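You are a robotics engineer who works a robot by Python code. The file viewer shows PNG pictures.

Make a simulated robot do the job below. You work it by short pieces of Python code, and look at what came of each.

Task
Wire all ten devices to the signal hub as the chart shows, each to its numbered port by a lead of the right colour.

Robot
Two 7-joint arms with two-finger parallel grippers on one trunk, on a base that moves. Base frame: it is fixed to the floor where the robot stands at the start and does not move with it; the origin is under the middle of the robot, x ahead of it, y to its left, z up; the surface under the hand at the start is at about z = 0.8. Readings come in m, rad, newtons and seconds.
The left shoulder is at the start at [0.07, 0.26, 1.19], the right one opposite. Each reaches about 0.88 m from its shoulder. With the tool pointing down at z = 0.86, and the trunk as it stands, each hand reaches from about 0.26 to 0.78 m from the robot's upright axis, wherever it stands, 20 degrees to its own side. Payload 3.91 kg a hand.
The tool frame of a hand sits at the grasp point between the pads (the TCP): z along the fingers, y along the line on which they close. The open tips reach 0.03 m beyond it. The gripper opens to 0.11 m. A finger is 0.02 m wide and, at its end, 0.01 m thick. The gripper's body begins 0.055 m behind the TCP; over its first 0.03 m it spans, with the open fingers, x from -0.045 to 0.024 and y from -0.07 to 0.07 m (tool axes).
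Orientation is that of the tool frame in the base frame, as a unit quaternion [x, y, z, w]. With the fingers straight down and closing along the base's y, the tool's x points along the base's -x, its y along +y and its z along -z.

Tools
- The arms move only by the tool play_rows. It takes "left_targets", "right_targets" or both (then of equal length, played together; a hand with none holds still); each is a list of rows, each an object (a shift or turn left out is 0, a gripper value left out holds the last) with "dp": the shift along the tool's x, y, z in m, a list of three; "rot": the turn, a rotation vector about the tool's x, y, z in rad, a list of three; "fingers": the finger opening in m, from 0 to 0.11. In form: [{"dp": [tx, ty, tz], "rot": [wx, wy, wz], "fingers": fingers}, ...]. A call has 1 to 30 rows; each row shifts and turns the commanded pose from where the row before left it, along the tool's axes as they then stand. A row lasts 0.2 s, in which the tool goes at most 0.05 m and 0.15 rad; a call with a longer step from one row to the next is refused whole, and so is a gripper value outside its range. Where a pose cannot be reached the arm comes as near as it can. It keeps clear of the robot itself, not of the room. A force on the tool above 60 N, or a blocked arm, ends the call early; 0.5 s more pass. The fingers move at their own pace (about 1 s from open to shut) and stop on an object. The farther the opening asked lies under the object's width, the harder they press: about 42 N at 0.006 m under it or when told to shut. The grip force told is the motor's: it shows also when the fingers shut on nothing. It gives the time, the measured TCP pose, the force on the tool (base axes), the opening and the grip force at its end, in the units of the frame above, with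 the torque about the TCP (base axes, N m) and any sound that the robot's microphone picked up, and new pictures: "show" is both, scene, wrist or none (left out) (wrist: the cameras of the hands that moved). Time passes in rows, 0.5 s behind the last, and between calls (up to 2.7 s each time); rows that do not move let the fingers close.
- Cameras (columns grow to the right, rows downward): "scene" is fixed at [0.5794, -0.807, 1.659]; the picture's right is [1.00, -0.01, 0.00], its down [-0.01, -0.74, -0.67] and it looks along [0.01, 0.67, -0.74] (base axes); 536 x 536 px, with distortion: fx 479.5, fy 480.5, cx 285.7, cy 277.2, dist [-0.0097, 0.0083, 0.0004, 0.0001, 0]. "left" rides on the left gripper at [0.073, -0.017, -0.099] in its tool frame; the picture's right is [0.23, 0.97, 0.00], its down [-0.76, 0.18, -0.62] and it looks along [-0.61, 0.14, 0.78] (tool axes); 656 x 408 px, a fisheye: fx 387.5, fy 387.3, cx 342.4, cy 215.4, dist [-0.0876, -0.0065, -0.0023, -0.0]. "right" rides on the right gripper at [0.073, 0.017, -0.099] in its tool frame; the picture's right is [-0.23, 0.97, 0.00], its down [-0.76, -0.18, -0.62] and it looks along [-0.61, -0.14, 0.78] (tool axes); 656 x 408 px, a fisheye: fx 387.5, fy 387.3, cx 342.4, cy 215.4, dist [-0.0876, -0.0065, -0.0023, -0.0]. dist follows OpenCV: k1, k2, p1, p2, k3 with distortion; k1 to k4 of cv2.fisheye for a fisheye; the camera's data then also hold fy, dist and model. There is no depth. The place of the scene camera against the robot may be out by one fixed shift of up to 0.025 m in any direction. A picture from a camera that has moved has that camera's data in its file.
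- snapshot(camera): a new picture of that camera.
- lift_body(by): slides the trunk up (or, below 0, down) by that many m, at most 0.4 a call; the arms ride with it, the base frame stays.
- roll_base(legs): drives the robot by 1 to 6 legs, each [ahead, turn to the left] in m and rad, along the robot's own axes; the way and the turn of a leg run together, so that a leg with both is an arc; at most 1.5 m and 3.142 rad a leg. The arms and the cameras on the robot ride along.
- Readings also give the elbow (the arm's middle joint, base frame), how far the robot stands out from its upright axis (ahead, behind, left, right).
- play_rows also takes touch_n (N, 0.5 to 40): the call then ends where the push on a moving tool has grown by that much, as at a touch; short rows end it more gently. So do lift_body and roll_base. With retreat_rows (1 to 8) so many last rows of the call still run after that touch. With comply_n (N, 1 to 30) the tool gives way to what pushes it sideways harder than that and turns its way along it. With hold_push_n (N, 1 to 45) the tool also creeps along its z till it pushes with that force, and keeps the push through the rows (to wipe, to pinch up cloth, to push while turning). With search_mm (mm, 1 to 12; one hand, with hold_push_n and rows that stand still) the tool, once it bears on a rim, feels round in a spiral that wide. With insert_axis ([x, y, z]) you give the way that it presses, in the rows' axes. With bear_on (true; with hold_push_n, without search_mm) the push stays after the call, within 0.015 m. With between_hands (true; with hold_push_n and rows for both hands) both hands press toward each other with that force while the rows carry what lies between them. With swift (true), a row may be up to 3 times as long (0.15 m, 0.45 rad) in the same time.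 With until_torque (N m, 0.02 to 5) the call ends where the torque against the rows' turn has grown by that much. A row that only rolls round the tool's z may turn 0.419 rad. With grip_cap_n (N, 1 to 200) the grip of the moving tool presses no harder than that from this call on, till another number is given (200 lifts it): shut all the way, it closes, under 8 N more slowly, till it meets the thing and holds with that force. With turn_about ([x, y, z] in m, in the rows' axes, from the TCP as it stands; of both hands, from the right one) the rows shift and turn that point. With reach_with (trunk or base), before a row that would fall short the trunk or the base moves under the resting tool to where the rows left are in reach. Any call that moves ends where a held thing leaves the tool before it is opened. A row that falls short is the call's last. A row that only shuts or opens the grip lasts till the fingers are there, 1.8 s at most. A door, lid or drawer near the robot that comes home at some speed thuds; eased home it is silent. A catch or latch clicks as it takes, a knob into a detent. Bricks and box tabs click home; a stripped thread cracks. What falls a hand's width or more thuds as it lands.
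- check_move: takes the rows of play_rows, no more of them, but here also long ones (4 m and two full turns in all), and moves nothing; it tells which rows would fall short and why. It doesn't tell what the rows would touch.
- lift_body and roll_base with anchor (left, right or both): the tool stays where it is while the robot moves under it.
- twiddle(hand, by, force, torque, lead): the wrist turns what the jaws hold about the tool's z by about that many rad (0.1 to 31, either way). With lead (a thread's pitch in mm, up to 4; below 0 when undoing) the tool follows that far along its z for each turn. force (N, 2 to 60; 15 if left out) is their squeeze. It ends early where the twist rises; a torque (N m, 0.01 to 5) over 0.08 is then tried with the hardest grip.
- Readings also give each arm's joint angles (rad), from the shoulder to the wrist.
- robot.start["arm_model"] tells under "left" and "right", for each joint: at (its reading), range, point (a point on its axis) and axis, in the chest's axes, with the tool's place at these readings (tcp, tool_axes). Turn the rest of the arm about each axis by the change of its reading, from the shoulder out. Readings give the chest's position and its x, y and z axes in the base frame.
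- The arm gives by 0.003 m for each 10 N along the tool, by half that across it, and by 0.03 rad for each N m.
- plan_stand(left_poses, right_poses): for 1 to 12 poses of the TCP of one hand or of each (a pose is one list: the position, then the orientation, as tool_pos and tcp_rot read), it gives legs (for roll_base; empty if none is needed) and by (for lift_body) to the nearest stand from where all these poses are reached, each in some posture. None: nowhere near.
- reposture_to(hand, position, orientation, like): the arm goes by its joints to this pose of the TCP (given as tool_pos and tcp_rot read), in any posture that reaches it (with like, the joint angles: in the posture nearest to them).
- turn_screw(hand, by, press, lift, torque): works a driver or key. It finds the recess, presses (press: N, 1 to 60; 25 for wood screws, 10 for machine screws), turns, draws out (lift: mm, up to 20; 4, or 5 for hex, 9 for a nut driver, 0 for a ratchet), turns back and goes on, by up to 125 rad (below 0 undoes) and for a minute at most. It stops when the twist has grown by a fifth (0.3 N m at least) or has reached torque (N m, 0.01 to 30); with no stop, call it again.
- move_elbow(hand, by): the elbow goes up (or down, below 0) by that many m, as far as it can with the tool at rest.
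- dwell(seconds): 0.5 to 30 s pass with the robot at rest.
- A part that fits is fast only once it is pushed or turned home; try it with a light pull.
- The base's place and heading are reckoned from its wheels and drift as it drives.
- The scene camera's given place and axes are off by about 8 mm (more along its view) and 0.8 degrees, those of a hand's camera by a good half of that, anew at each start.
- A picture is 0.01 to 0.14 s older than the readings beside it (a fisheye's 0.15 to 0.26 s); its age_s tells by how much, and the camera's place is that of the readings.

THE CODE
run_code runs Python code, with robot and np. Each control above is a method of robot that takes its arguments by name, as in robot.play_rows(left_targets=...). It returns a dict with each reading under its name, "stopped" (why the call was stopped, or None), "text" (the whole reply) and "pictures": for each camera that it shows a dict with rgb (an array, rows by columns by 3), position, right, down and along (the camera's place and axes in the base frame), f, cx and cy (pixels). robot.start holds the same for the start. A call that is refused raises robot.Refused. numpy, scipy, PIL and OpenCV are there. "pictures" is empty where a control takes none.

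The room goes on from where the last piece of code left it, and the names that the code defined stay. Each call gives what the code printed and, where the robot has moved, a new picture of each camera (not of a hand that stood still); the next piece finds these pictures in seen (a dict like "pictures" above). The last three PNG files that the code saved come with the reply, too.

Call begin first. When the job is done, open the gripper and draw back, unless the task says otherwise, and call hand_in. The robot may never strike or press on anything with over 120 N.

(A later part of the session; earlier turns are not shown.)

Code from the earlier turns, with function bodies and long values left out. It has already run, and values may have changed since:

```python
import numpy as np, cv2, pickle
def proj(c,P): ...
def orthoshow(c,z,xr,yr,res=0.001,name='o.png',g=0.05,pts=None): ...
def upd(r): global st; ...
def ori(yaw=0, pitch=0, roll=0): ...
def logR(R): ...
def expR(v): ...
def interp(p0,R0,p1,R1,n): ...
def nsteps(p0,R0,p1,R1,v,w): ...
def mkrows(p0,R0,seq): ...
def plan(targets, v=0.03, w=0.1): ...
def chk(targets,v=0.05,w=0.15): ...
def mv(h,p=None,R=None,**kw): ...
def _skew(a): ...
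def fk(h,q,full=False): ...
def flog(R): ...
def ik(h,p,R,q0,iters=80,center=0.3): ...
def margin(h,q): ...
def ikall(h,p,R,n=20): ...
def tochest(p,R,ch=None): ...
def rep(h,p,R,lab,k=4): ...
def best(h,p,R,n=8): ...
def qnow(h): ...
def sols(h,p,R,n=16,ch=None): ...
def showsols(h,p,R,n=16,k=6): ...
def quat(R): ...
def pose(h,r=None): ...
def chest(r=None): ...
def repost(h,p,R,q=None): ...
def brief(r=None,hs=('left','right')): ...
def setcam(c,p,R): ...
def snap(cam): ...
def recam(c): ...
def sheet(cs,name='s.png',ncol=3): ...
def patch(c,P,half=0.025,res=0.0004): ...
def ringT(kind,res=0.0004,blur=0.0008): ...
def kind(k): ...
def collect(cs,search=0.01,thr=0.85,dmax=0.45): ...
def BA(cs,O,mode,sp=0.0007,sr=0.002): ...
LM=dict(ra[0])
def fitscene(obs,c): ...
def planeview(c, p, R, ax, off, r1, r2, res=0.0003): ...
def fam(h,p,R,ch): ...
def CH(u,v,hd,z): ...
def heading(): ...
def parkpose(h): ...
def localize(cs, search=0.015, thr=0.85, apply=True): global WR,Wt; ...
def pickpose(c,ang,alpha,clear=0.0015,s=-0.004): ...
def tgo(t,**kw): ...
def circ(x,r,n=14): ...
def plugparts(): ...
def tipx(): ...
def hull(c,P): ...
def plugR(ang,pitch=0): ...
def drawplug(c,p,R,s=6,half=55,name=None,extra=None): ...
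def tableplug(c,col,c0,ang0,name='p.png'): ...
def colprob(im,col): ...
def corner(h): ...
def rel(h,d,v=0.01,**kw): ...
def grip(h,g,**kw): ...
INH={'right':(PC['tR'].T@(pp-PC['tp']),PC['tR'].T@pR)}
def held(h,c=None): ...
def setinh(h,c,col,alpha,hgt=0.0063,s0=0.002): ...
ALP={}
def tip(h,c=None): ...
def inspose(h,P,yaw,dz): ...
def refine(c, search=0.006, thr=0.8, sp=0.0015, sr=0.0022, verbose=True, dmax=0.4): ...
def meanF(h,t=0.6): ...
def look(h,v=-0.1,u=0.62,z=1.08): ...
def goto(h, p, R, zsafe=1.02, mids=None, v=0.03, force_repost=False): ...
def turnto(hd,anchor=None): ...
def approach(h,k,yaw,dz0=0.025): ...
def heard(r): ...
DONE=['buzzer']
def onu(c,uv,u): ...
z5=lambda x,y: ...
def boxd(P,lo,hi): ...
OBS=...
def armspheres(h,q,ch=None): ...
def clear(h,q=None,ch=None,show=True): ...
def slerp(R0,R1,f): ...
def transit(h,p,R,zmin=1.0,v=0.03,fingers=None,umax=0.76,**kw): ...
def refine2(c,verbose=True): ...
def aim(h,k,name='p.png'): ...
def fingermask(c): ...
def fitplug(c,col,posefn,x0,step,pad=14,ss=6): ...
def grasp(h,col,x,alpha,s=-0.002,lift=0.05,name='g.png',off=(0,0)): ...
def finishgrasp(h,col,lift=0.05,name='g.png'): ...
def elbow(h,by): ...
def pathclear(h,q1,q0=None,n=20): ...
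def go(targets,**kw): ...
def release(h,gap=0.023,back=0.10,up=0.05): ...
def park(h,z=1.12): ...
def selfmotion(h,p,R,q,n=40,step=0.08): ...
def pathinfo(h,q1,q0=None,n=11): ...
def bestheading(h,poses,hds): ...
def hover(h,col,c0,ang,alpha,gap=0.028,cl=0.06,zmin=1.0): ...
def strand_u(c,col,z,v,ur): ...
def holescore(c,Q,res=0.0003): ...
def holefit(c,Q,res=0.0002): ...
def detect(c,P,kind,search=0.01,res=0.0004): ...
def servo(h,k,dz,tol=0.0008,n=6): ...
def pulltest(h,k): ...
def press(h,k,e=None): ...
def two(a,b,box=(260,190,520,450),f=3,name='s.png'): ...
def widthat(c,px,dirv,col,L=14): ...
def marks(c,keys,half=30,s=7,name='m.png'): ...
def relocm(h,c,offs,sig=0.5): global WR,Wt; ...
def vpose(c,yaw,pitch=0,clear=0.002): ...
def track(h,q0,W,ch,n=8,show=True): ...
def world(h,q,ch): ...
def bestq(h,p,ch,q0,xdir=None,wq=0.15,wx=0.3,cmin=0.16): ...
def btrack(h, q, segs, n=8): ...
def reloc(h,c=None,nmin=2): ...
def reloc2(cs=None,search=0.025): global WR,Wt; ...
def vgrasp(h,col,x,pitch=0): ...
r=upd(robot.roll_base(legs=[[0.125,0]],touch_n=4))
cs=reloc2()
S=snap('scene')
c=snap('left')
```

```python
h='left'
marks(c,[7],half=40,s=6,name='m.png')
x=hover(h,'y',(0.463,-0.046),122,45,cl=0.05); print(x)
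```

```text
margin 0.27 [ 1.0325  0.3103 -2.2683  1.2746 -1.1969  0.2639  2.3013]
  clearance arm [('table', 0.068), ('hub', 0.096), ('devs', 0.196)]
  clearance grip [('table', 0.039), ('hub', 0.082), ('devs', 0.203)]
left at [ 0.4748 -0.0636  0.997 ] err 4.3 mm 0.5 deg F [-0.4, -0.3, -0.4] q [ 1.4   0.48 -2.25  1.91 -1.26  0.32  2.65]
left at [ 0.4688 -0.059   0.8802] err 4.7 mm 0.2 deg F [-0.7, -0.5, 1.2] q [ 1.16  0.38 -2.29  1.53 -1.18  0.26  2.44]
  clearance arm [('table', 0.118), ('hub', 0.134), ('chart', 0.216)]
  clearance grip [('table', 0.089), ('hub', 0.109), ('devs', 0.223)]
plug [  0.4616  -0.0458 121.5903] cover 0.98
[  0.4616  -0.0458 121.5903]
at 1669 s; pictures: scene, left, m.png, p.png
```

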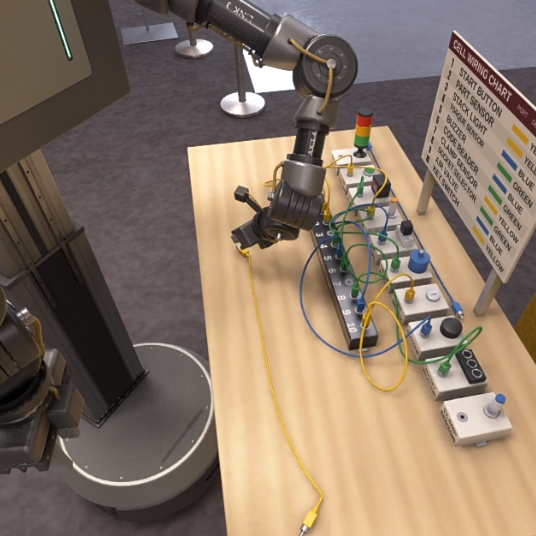

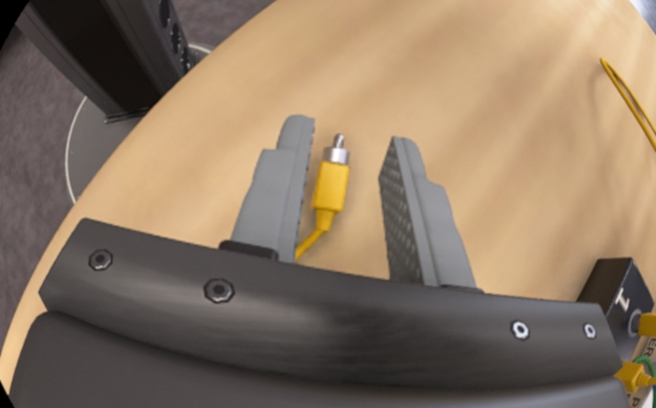

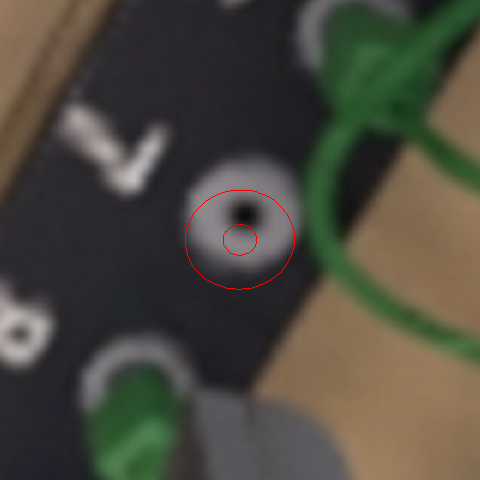

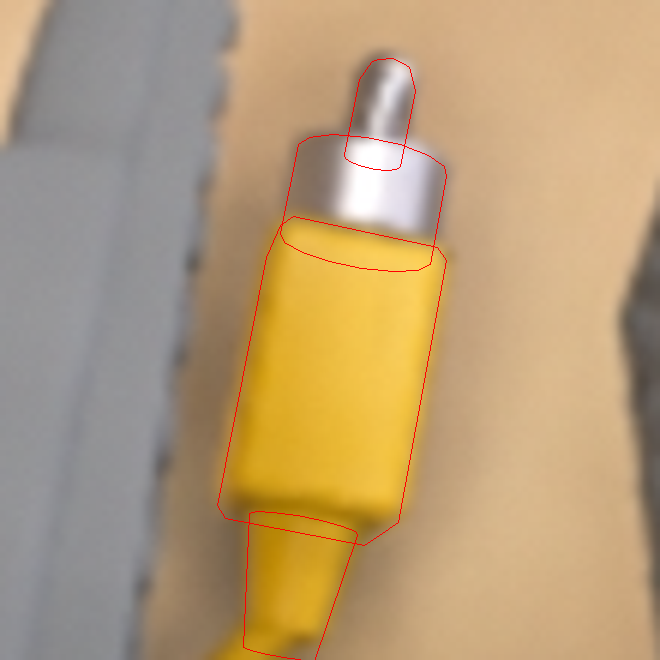

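```python
grasp(h,'y',x,45,lift=0.04); print(INH[h],ALP)
```

```text
plug [  0.4619  -0.0465 121.5003] cover 0.97
plug [  0.4615  -0.0456 121.621 ] cover 0.98
touch True corner height -0.0 mm F [0.0, 0.1, 0.3]
left p [ 0.4702 -0.0603  0.8286] F [ 0.5 -0.1  1.7] T [0.04, -0.05, -0.01] gap 0.0139 41.9 q [ 1.03  0.3  -2.29  1.28 -1.18  0.27  2.3 ]
in hand: s=3.1 mm cover 0.91
left p [ 0.4696 -0.0605  0.8675] F [0.1 0.8 0. ] T [-0.02, 0.01, 0.0] gap 0.0139 41.9 q [ 1.1   0.37 -2.24  1.46 -1.23  0.23  2.38]
(array([-0.0033,  0.    ,  0.0277]), array([[ 0.7099,  0.    ,  0.7043],
       [ 0.    , -1.    ,  0.    ],
       [ 0.7043,  0.    , -0.7099]])) {'right': 45.183255143220634, 'left': 44.771996903527395}
at 1678 s; pictures: scene, left, g.png
```

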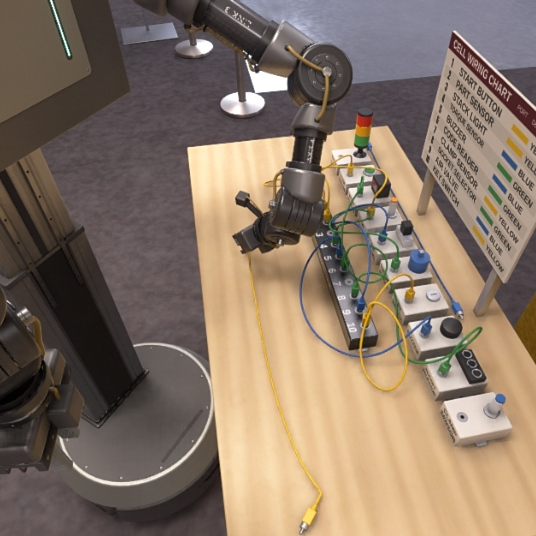

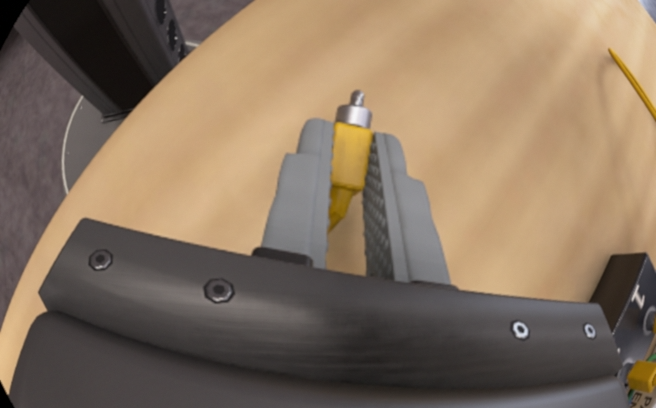

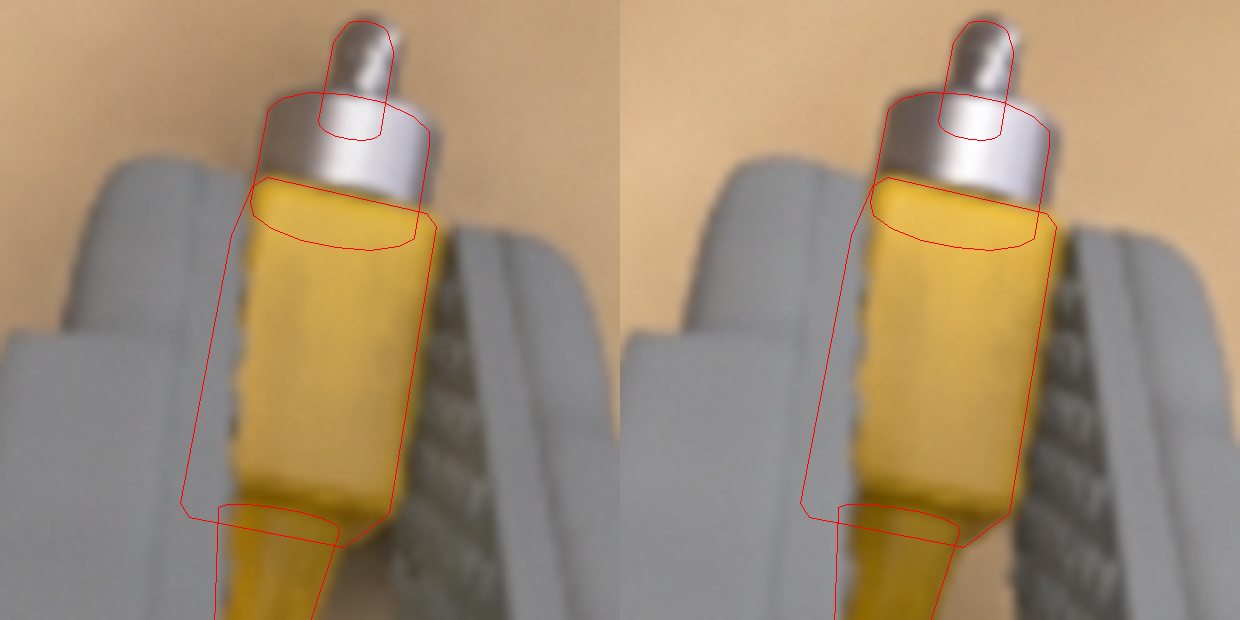

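```python
t={h:[(np.array([0.50,-0.085,0.94]),ori(-58,-22)),(np.array([0.57,-0.13,1.03]),ori(-45,5)),inspose(h,LM[7],-6,0.12)]}
s=chk(t); print(s)
if 'every row' in s:
    r=tgo(t,v=0.02,w=0.08,touch_n=4); print(r['stopped']); clear(h)
    c=snap(h); marks(c,[7],half=40,s=6,name='m.png')
```

```text
left hand would fall short: row 9, 10, 11, 12, 13, 14 (row 9: joint 5, 7 at its end (1 is at the shoulder); short by 0.006 m and 0.052 rad; another posture of the arm reaches the last pose; with reach_with the robot looks for a place from which the rows are in reach)
at 1678 s; pictures: scene
```

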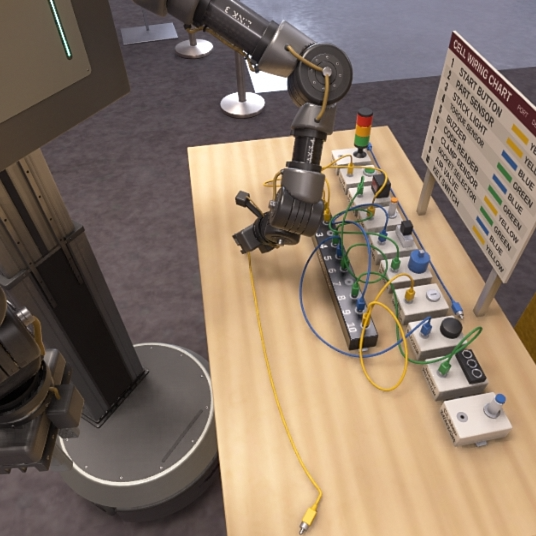

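```python
for w2,w3 in [(((0.60,-0.14,1.01),(-65,5)),((0.65,-0.19,1.0),(-40,30))),(((0.62,-0.15,1.0),(-60,5)),((0.66,-0.2,1.0),(-35,35))),(((0.62,-0.15,1.0),(-70,10)),((0.66,-0.2,1.0),(-45,40)))]:
    t={h:[(np.array([0.52,-0.085,0.94]),ori(-62,-22)),(np.array(w2[0]),ori(*w2[1])),(np.array(w3[0]),ori(*w3[1])),inspose(h,LM[7],-6,0.12)]}
    print(chk(t))
b=(*chest()[0][:2],heading(),chest()[0][2])
btrack(h,qnow(h),[(b,pose(h))]+[(b,x) for x in t[h]])
```

```text
left hand would fall short: row 15, 16, 17 (row 15: joint 5, 7 at its end (1 is at the shoulder); short by 0.003 m and 0.07 rad; another posture of the arm reaches the last pose; with reach_with the robot looks for a place from which the rows are in reach)
left hand would fall short: row 15, 16 (row 15: joint 5, 7 at its end (1 is at the shoulder); short by 0.004 m and 0.122 rad; another posture of the arm reaches the last pose; with reach_with the robot looks for a place from which the rows are in reach)
left hand would fall short: row 16 (row 16: joint 5, 7 at its end (1 is at the shoulder); short by 0.004 m and 0.14 rad; another posture of the arm reaches the last pose; with reach_with the robot looks for a place from which the rows are in reach)
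[  0.0817  -0.1092 -41.3217   1.4243] [ 0.52 -0.08  0.94] m 0.28 e 0.000 [ 1.34  0.6  -2.21  1.91 -1.13 -0.11  2.5 ] cl [0.12 0.09] elbow [ 0.67 -0.02  1.33]
[  0.0817  -0.1092 -41.3217   1.4243] [ 0.62 -0.15  1.  ] m 0.35 e 0.000 [ 1.45  0.91 -2.07  2.02 -0.89 -0.4   2.06] cl [0.18 0.16] elbow [0.68 0.09 1.38]
[  0.0817  -0.1092 -41.3217   1.4243] [ 0.66 -0.2   1.  ] m 0.46 e 0.000 [ 1.19  0.98 -1.99  2.04 -0.2  -0.94  1.93] cl [0.19 0.18] elbow [0.66 0.12 1.32]
[  0.0817  -0.1092 -41.3217   1.4243] [ 0.66 -0.22  1.01] m 0.31 e 0.000 [ 0.35  0.55 -0.64  1.96 -0.92 -1.7   2.16] cl [0.18 0.19] elbow [0.53 0.09 1.12]
at 1678 s; pictures: scene
```

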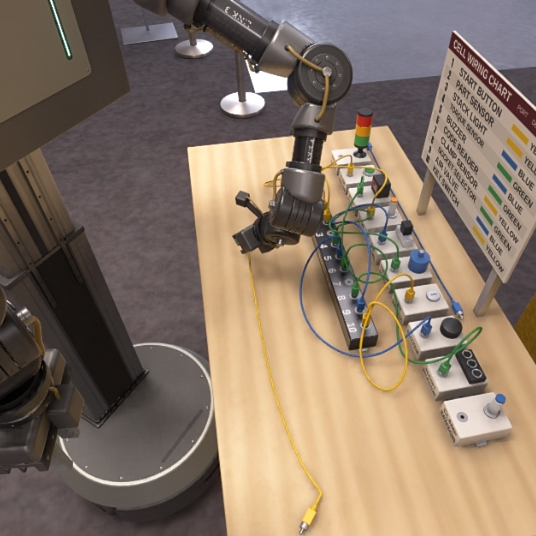

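```python
t={h:[(np.array([0.52,-0.085,0.94]),ori(-62,-22)),(np.array([0.61,-0.15,1.01]),ori(-60,5))]}
s=chk(t); print(s)
if 'every row' in s:
    r=tgo(t,v=0.02,w=0.08,touch_n=4); print(r['stopped'])
    turnto(-21,anchor=h); brief(hs=(h,))
    t={h:[(np.array([0.65,-0.19,1.01]),ori(-35,28)),inspose(h,LM[7],-6,0.12)]}
    print(chk(t))
```

```text
every row is in reach
left at [ 0.6095 -0.1494  1.0087] err 1.5 mm 0.4 deg F [-0.8, -0.4, -0.3] q [ 1.48  0.83 -2.09  2.03 -1.   -0.37  2.37]
None
heading -21.8 chest [ 0.0813 -0.1082  1.4273] None
left p [ 0.6101 -0.1582  1.008 ] F [ 1.3  0.2 -0.1] T [-0.03, 0.01, 0.01] gap 0.0139 42.3 q [ 1.48  0.35 -2.01  1.67 -1.04 -0.19  2.2 ]
every row is in reach
at 1691 s; pictures: scene, right, left
```

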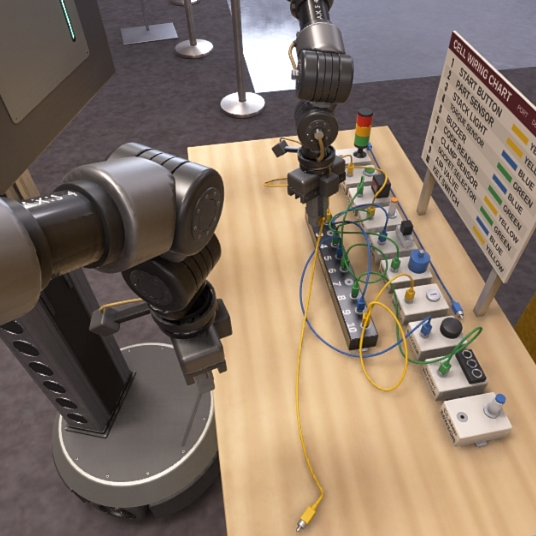

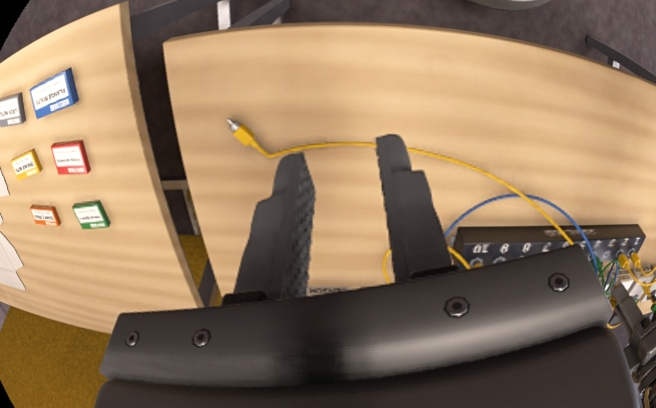

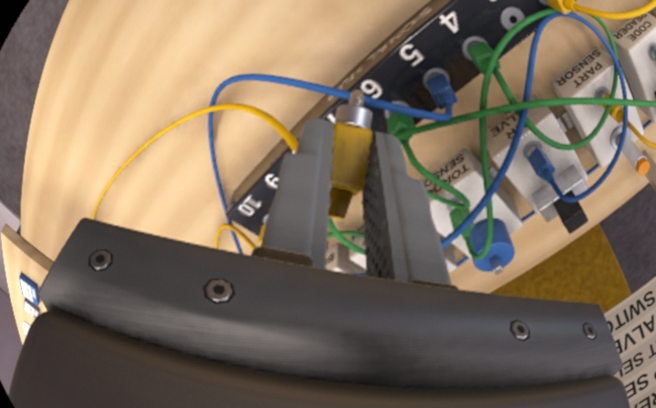

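```python
r=tgo(t,v=0.02,w=0.08,touch_n=4); print(r['stopped']); clear(h)
r=tgo({h:[inspose(h,LM[7],-6,0.09)]},v=0.015,w=0.08,touch_n=4)
c=snap(h); marks(c,[7,3],half=40,s=6,name='m.png'); print(proj(c,[LM[7],LM[3]]))
```

```text
left at [ 0.6557 -0.2156  1.0067] err 1.1 mm 0.2 deg F [-0.3, 0.3, 0.1] q [ 0.98  0.22 -1.4   1.53 -1.48 -1.36  3.03]
None
  clearance arm [('hub', 0.211), ('table', 0.244), ('devs', 0.27)]
  clearance grip [('hub', 0.19), ('table', 0.198), ('devs', 0.247)]
left at [ 0.6589 -0.213   0.9785] err 3.5 mm 0.4 deg F [-0.7, 0.2, 0.7] q [ 0.98  0.26 -1.51  1.52 -1.13 -1.33  2.78]
[[380.0602 -50.9182]
 [617.6731  42.4777]]
at 1697 s; pictures: scene, left, m.png
```

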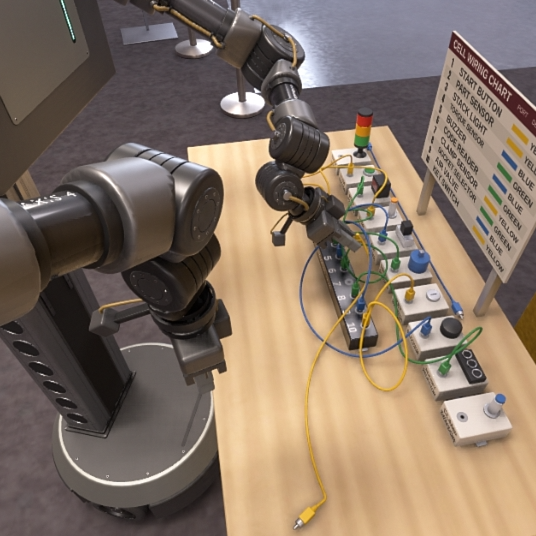

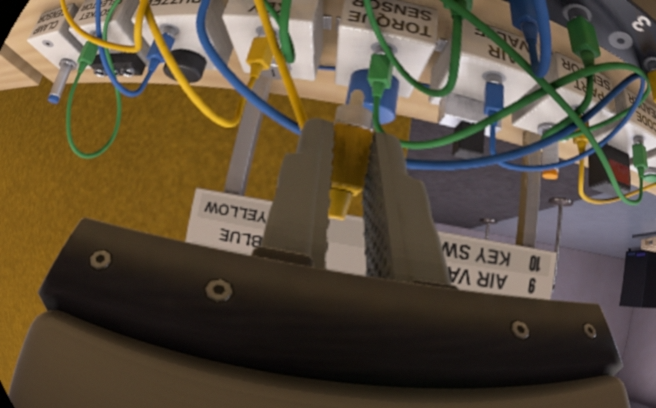

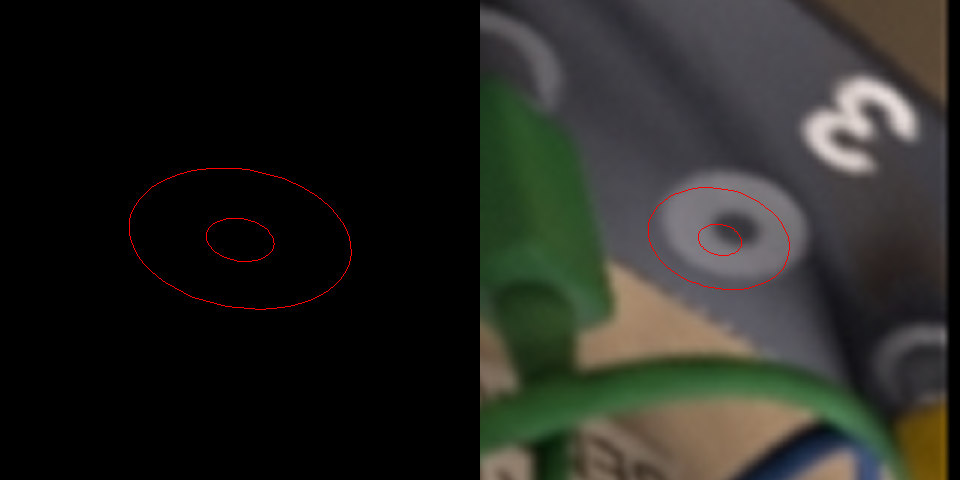

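```python
relocm(h,c,{3:(2.5,-2.6)})
r=tgo({h:[inspose(h,LM[7],-6,0.045)]},v=0.01,w=0.08,touch_n=3); print(r['stopped'])
c=snap(h); marks(c,[7,3],half=40,s=6,name='m.png'); print(proj(c,[LM[7],LM[3]]))
```

```text
hand shift [3.5 0.2 0. ] yaw -0.00 px 0.03 arm [ 0.2  0.   0.2  0.2 -0.2 -0.2]
left at [ 0.6571 -0.2168  0.9314] err 1.7 mm 0.5 deg F [0.4, 0.0, 0.1] q [ 0.98  0.24 -1.71  1.43 -0.75 -1.29  2.6 ]
None
[[375.5488   9.198 ]
 [633.0341 105.414 ]]
at 1699 s; pictures: scene, left, m.png
```

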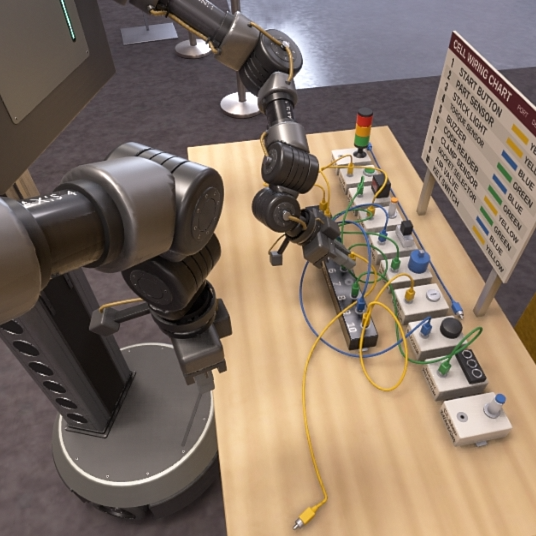

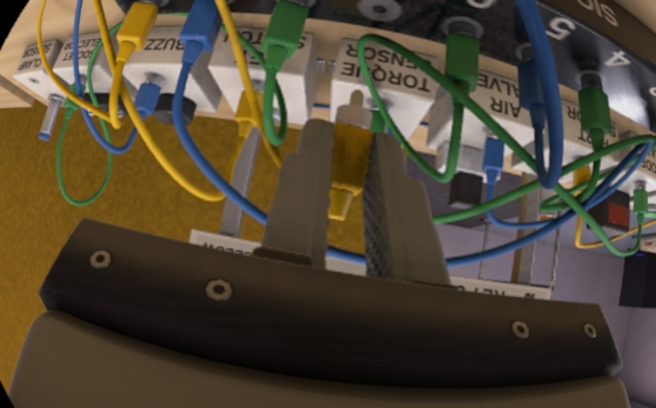

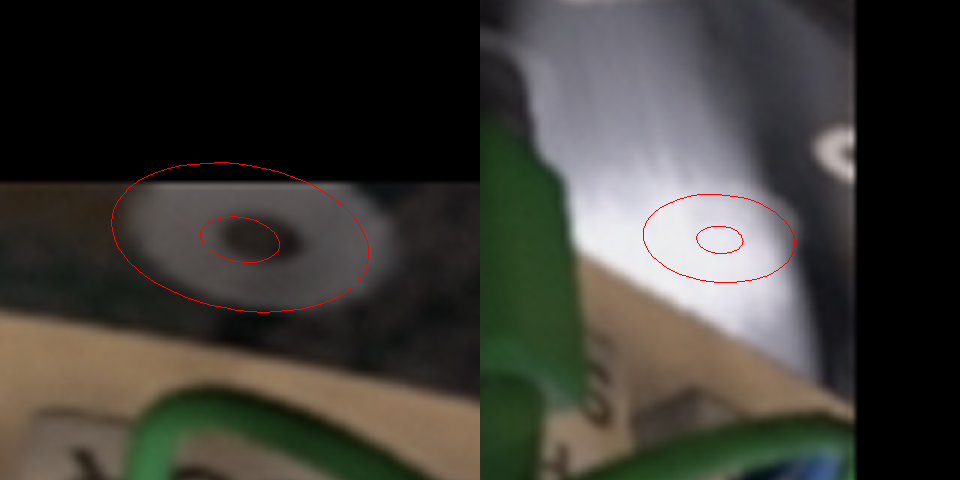

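```python
e,c=approach(h,7,-6); brief(hs=(h,))
```

```text
socket-tip [ -0.1   1.5 -25.3] rings [7] corr [ 1.6 -1.5  1.1] px 0.03 tilt 0.3
  socket-tip [  1.4   1.  -10.1] rings [7] corr [-0.4 -1.5 -0.4] px 0.00 tilt 0.3
  socket-tip [ 1.3  0.9 -7. ] rings [7] corr [-0.5 -2.2 -0.5] px 0.00 tilt 0.3
  socket-tip [ 1.2  0.6 -6.3] rings [7] corr [-0.4 -3.4 -0.4] px 0.00 tilt 0.3
  socket-tip [-1.3  0.1 -5.3] rings [7] corr [-0.8 -2.9 -0.9] px 0.01 tilt 0.3
  socket-tip [ 0.5 -0.1 -6.9] rings [7] corr [-0.6 -2.4 -0.6] px 0.00 tilt 0.3
left p [ 0.6569 -0.2129  0.8946] F [ 0.3 -0.1  0.2] T [-0.01, -0.01, -0.05] gap 0.0139 41.5 q [ 0.98  0.22 -1.83  1.35 -0.61 -1.22  2.57]
at 1706 s; pictures: scene, left, p.png
```

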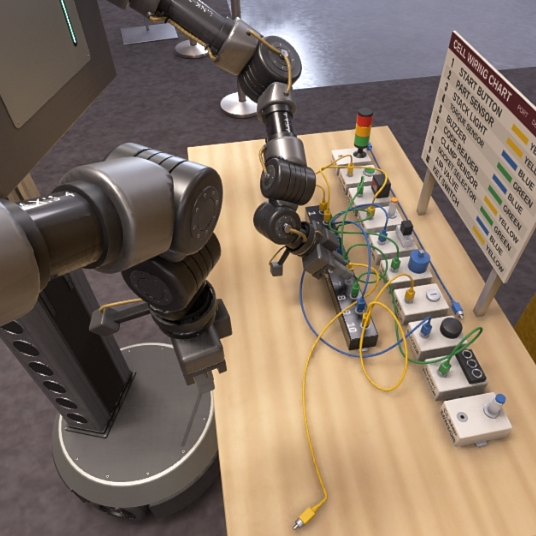

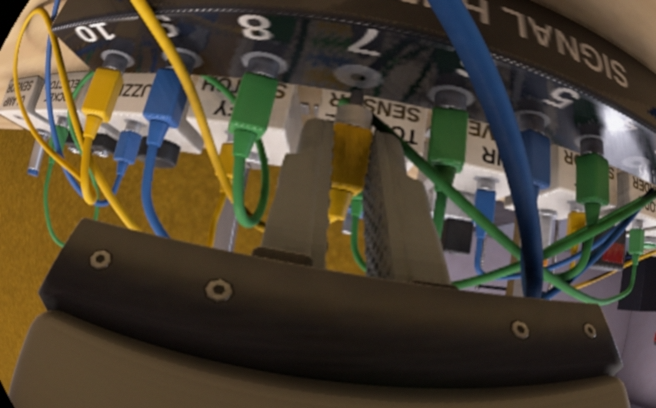

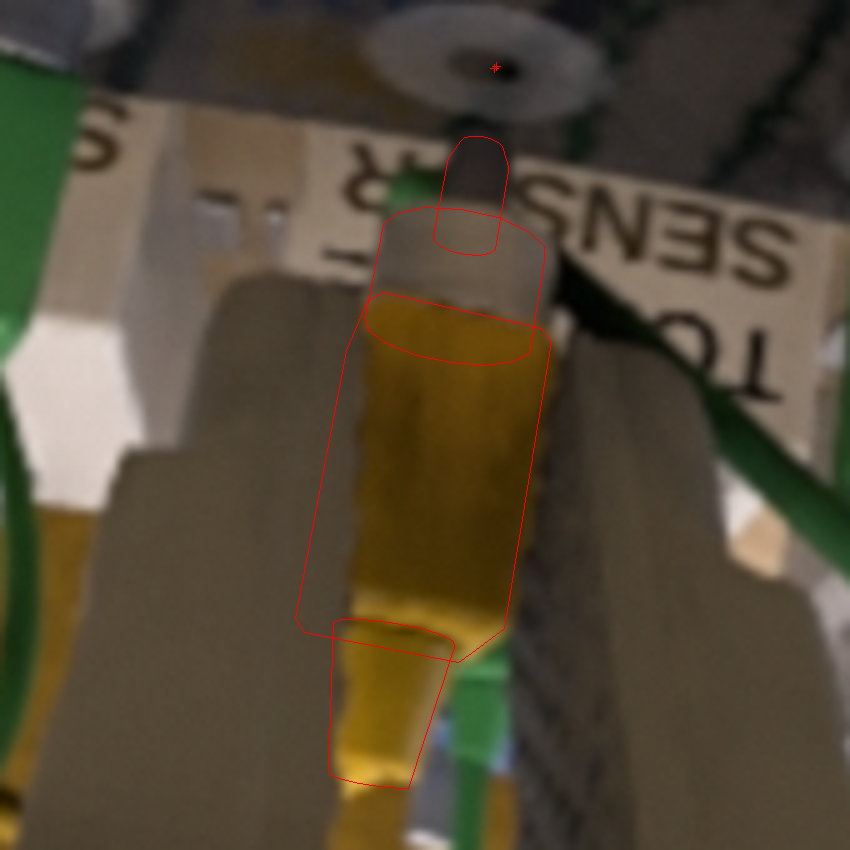

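```python
press(h,7,e+np.array([0,-0.0003,0]))
```

```text
joint margin 0.44
no rings
NO RINGS
  socket-tip [-2.8 -2.6  2.2] rings None corr [0. 0. 0.] px -1.00 tilt 0.2
touch F [ 4.  -3.6 -1. ] []
  socket-tip [-3.6 -2.2 10.5] rings [3] corr [ 1.3 -1.4 -0.3] px 0.01 tilt 0.8
push F [ 2.9 -1.2 13.4] ['heard: snap'] None
pull F [ 0.7 -2.3 -3.5] rise -0.1 mm []
no rings
NO RINGS
  socket-tip [-3.  -1.4 10.7] rings None corr [0. 0. 0.] px -1.00 tilt 0.2
at 1718 s; pictures: scene, left, p.png
```

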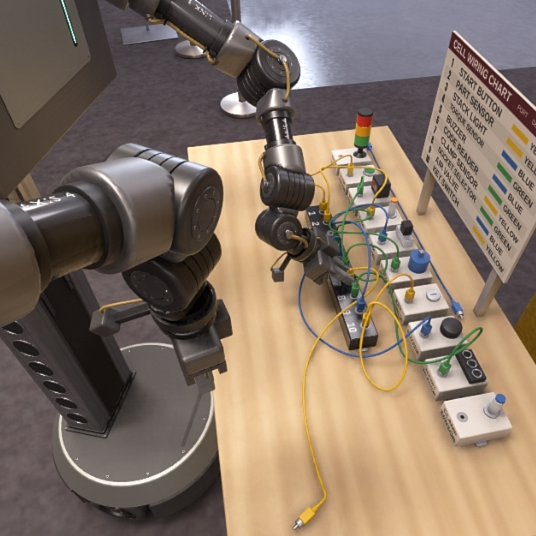

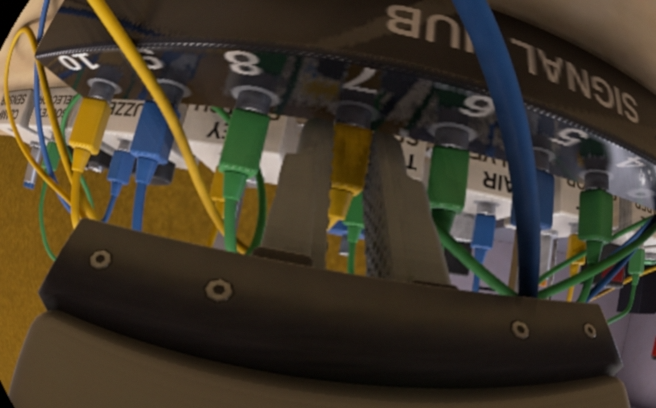

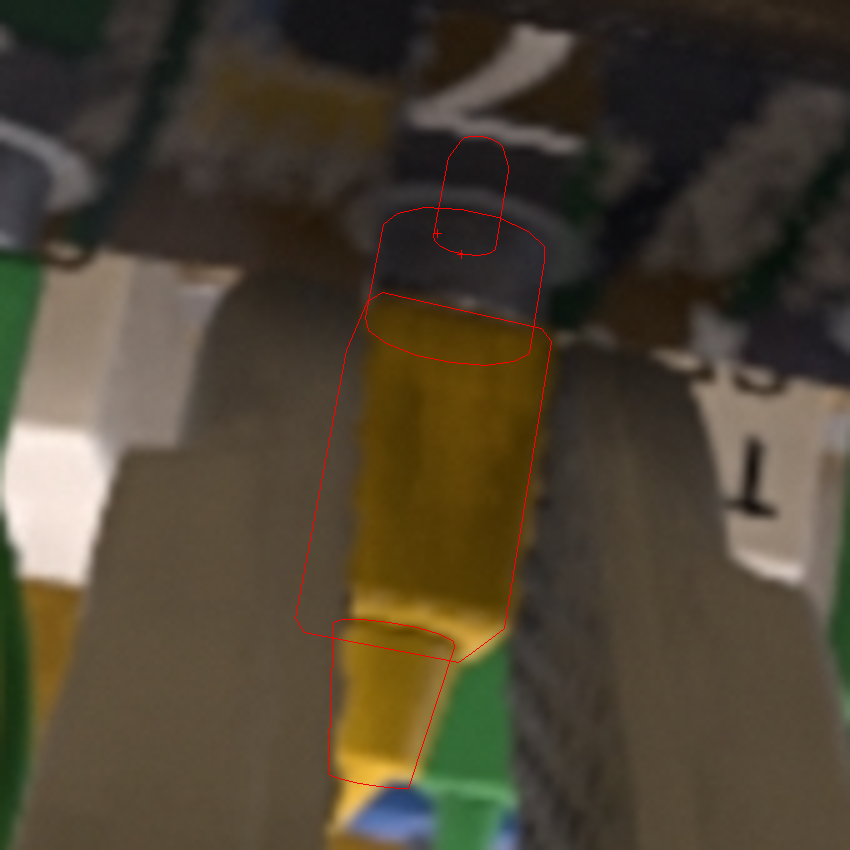

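```python
DONE.append(7)
release(h,gap=0.021)
```

```text
left p [ 0.6585 -0.2127  0.8771] F [-0.3 -0.6  0.5] T [-0.01, 0.03, 0.01] gap 0.0207 0.0 q [ 0.97  0.2  -1.87  1.29 -0.53 -1.18  2.53]
left p [ 0.6042 -0.2057  1.0006] F [ 0.1 -0.4 -0.2] T [0.0, 0.01, 0.02] gap 0.0207 0.0 q [ 0.36 -0.01 -0.4   1.73 -1.17 -1.78  1.8 ]
  clearance arm [('table', 0.191), ('hub', 0.229), ('devs', 0.295)]
  clearance grip [('hub', 0.207), ('table', 0.227), ('devs', 0.272)]
at 1726 s; pictures: scene, left, s.png
```

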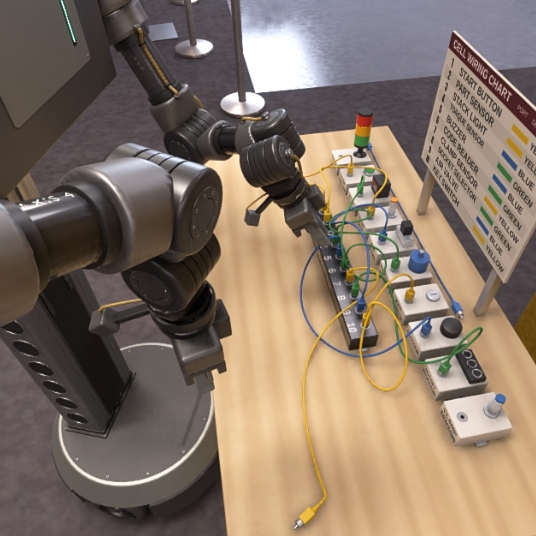

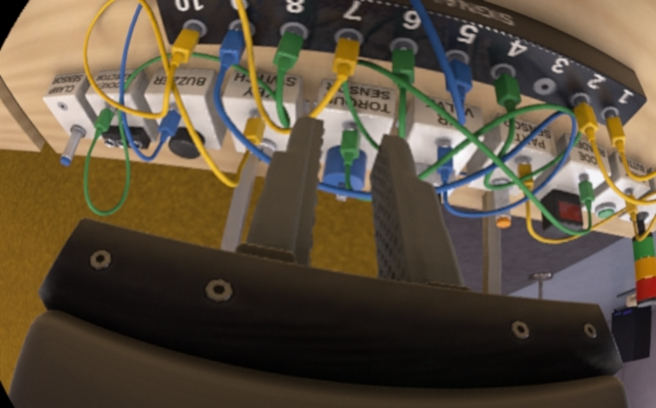

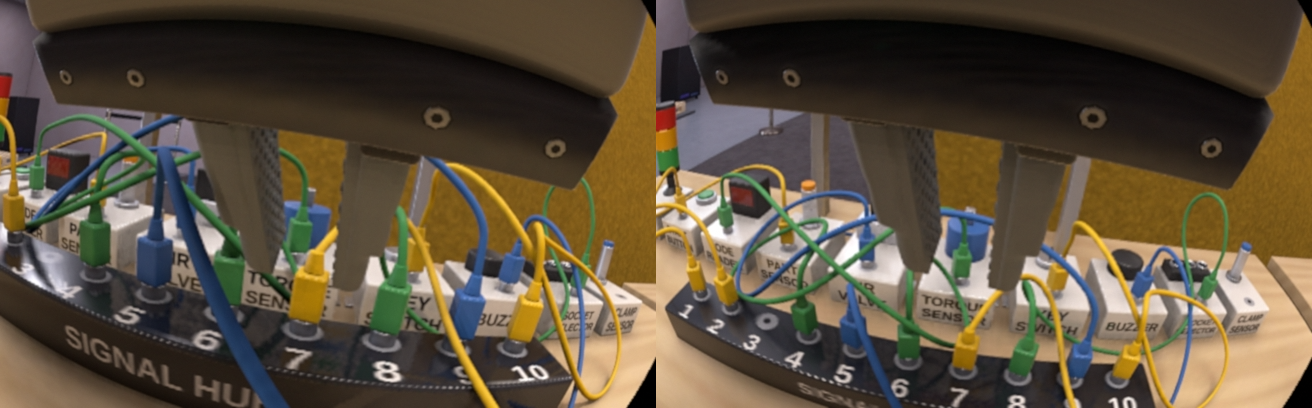

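```python
park('left')
S=snap('scene'); orthoshow(S,0.807,(0.3,1.05),(-0.8,0.5),0.0008,'o.png'); brief()
```

```text
park path clearance [0.1909 0.2072] zmin 1.00
left p [0.5871 0.0134 1.1197] F [-0.8 -0.5  0.2] T [0.0, -0.03, 0.01] gap 0.0207 0.1 q [ 1.85  0.76 -2.14  2.19 -1.14 -0.05  2.32]
left p [0.5871 0.0134 1.1197] F [-0.8 -0.5  0.2] T [0.0, -0.03, 0.01] gap 0.0207 0.1 q [ 1.85  0.76 -2.14  2.19 -1.14 -0.05  2.32]
right p [ 0.3643 -0.5424  1.1208] F [0.6 0.5 0.7] T [0.0, 0.01, 0.05] gap 0.0275 0.0 q [ 1.81  0.78 -2.08  2.19 -1.19 -0.05  2.32]
at 1729 s; pictures: scene, left, o.png
```

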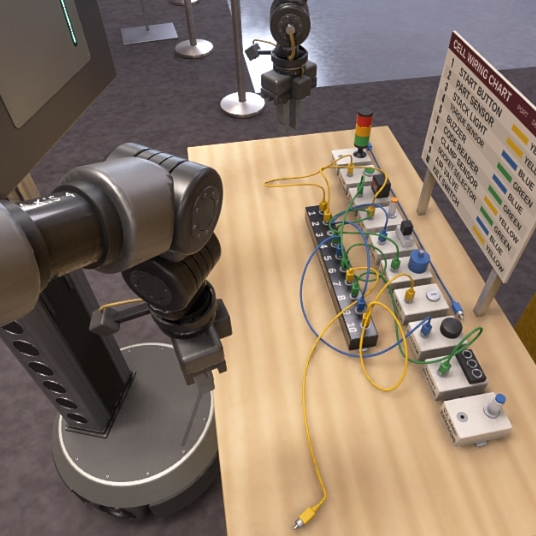

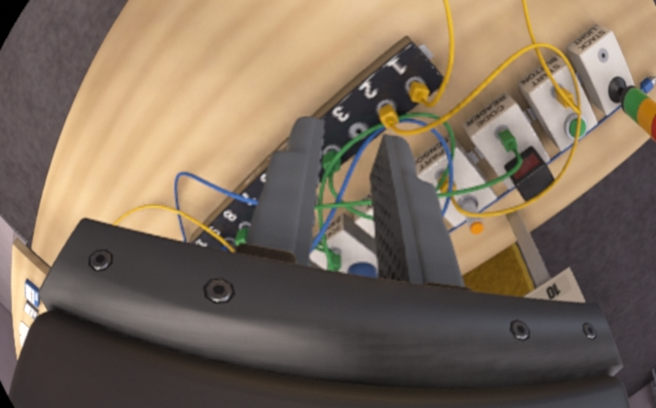

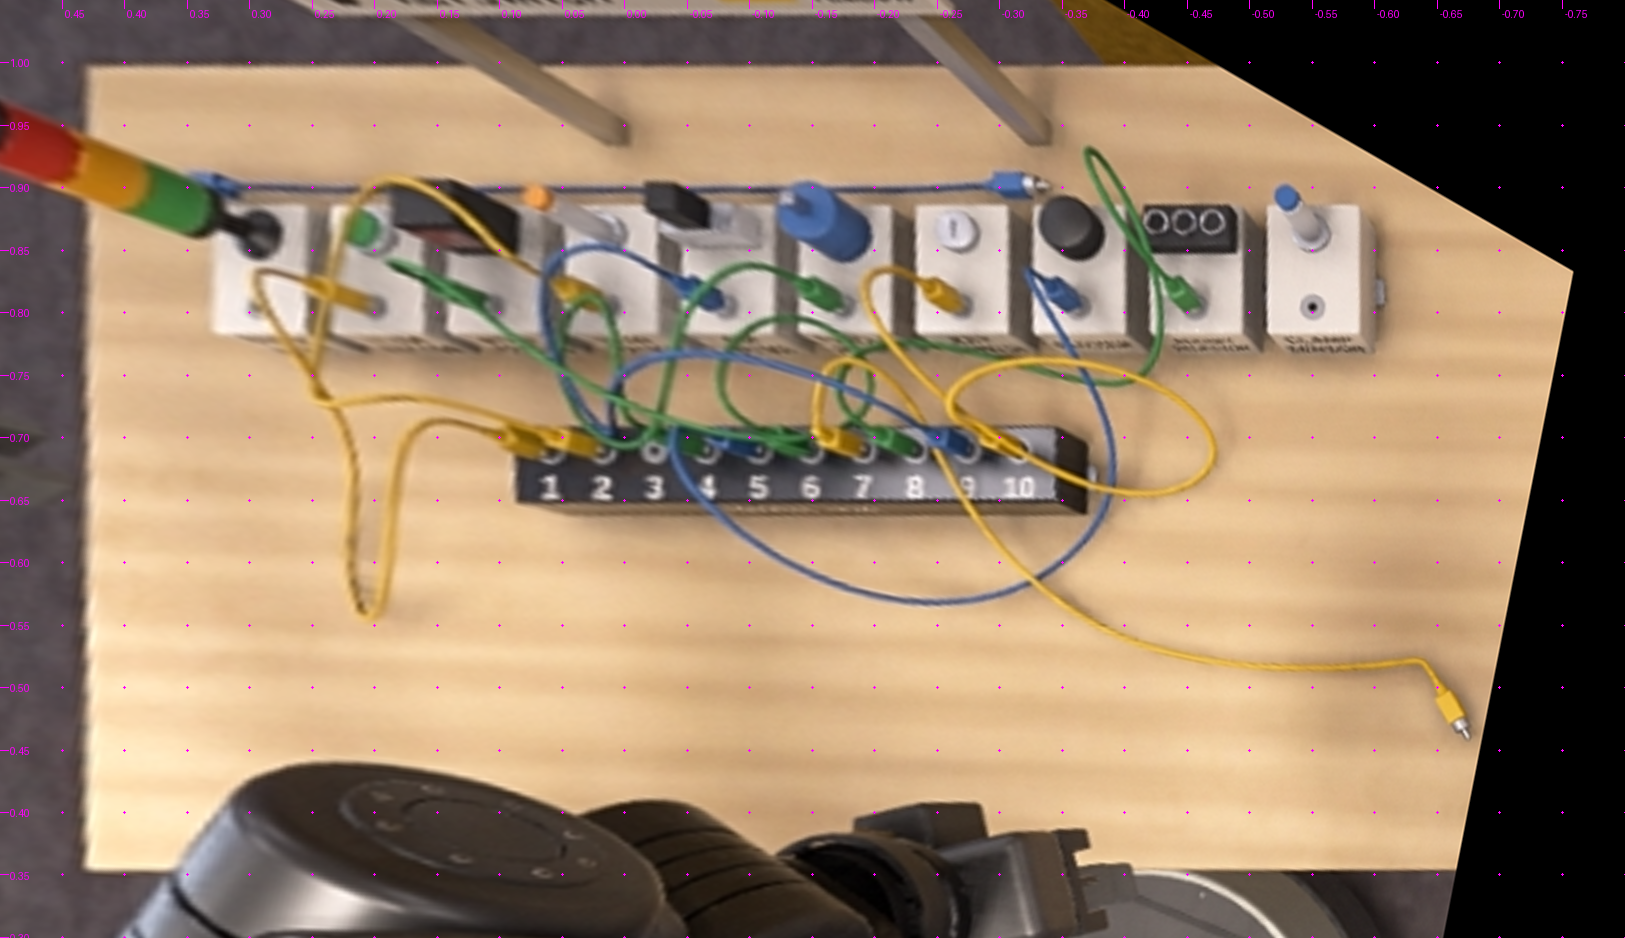

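```python
bestheading('right',[pickpose((0.483,-0.661),-152,45),pickpose((0.483,-0.661),-152,45,clear=0.05),inspose('right',LM['clamp'],0,0.0),inspose('right',LM['clamp'],0,0.1)],(0,10,15,20,25,30,35))
print(chest()[0])
```

```text
0 [('-1.00', None), ('-1.00', None), ('0.83', 'j2=0.69'), ('1.10', 'j2=0.87')]
10 [('-1.00', None), ('0.13', 'j2=0.58'), ('1.04', 'j2=0.94'), ('1.11', 'j2=1.14')]
15 [('-1.00', None), ('0.19', 'j2=0.75'), ('1.11', 'j2=1.05'), ('1.05', 'j2=1.26')]
20 [('0.20', 'j2=0.67'), ('0.25', 'j2=0.89'), ('1.12', 'j2=1.15'), ('1.00', 'j2=1.37')]
25 [('0.35', 'j2=0.82'), ('0.31', 'j2=1.01'), ('1.08', 'j2=1.23'), ('0.97', 'j2=1.47')]
30 [('0.39', 'j2=0.93'), ('0.39', 'j2=1.11'), ('1.00', 'j2=1.30'), ('0.95', 'j2=1.55')]
35 [('0.39', 'j2=1.01'), ('0.41', 'j2=1.18'), ('0.90', 'j2=1.34'), ('0.94', 'j2=1.61')]
[ 0.0861 -0.109   1.4195]
at 1729 s; pictures: none, as the robot has not moved
```

```python
turnto(25); h='right'
c=snap(h); marks(c,['clamp',3],half=40,s=6,name='m.png'); print(proj(c,[LM['clamp'],LM[3]]))
```

```text
heading 25.7 chest [ 0.0859 -0.109   1.4198] None
[[ 43.7248  -3.07  ]
 [366.5758 171.2471]]
at 1732 s; pictures: scene, right, left, m.png
```

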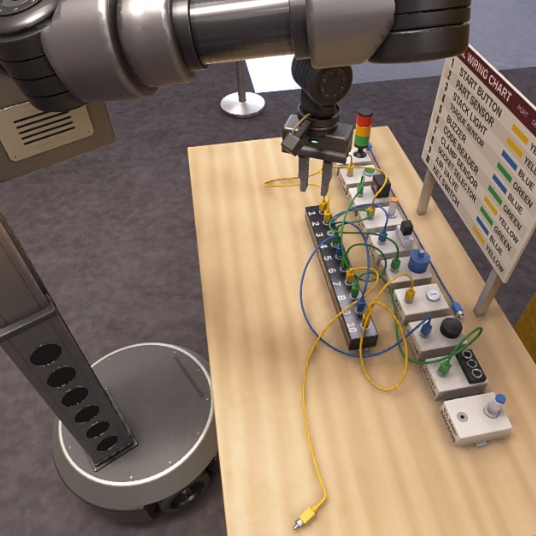

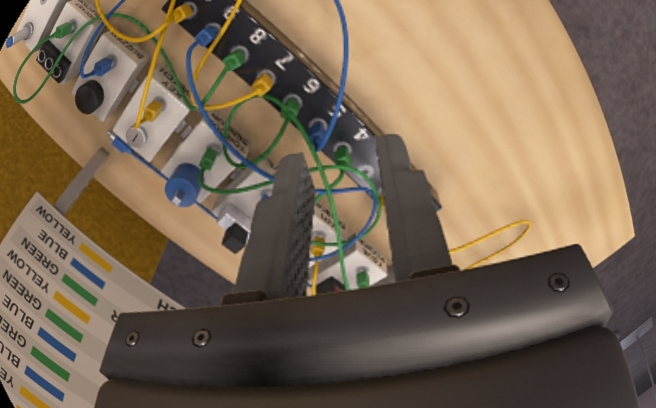

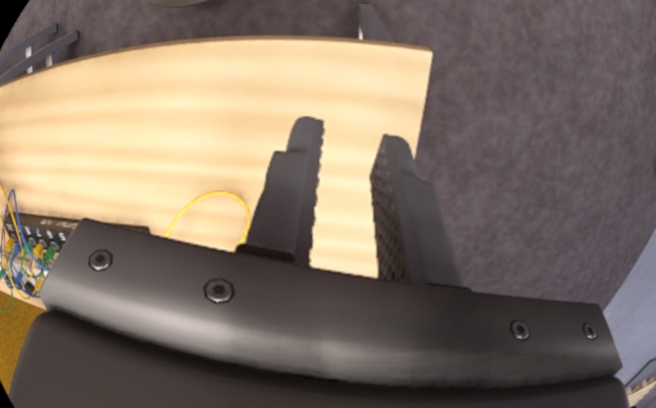

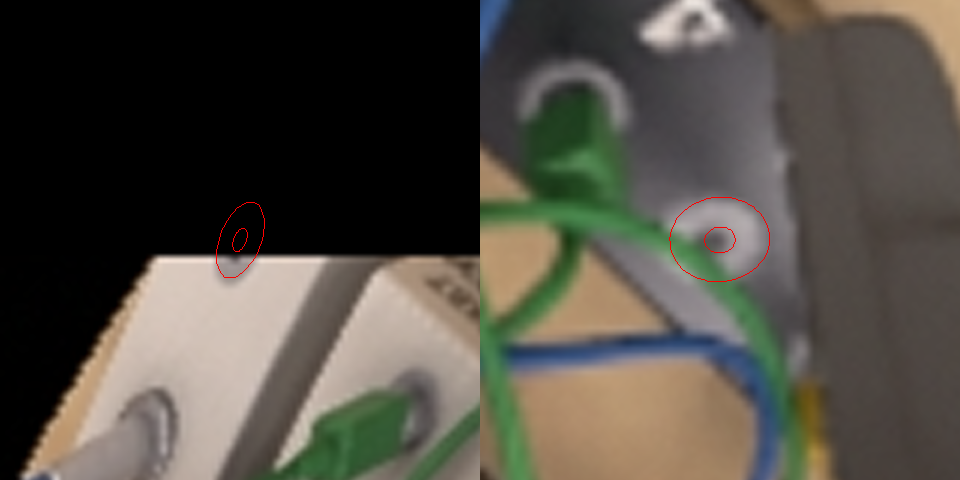

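```python
print(list(OBS))
x=hover(h,'y',(0.483,-0.661),-152,45,cl=0.05); print(x)
```

```text
['chart', 'postL', 'postR', 'lamp', 'tops', 'devs', 'hub', 'table', 'scenecam']
margin 0.35 [ 0.7165  0.837  -2.2125  0.5899 -1.0941  0.5007  1.4438]
  clearance arm [('table', 0.068), ('devs', 0.135), ('tops', 0.15)]
  clearance grip [('table', 0.039), ('devs', 0.172), ('hub', 0.215)]
right at [ 0.4974 -0.6519  0.8798] err 2.0 mm 0.2 deg F [-0.4, -0.5, -0.5] q [ 0.9   1.02 -2.21  0.95 -1.14  0.32  1.53]
  clearance arm [('table', 0.118), ('devs', 0.17), ('tops', 0.181)]
  clearance grip [('table', 0.088), ('devs', 0.187), ('hub', 0.23)]
plug [   0.4853   -0.6617 -149.8863] cover 0.93
[   0.4853   -0.6617 -149.8863]
at 1741 s; pictures: scene, right, p.png
```

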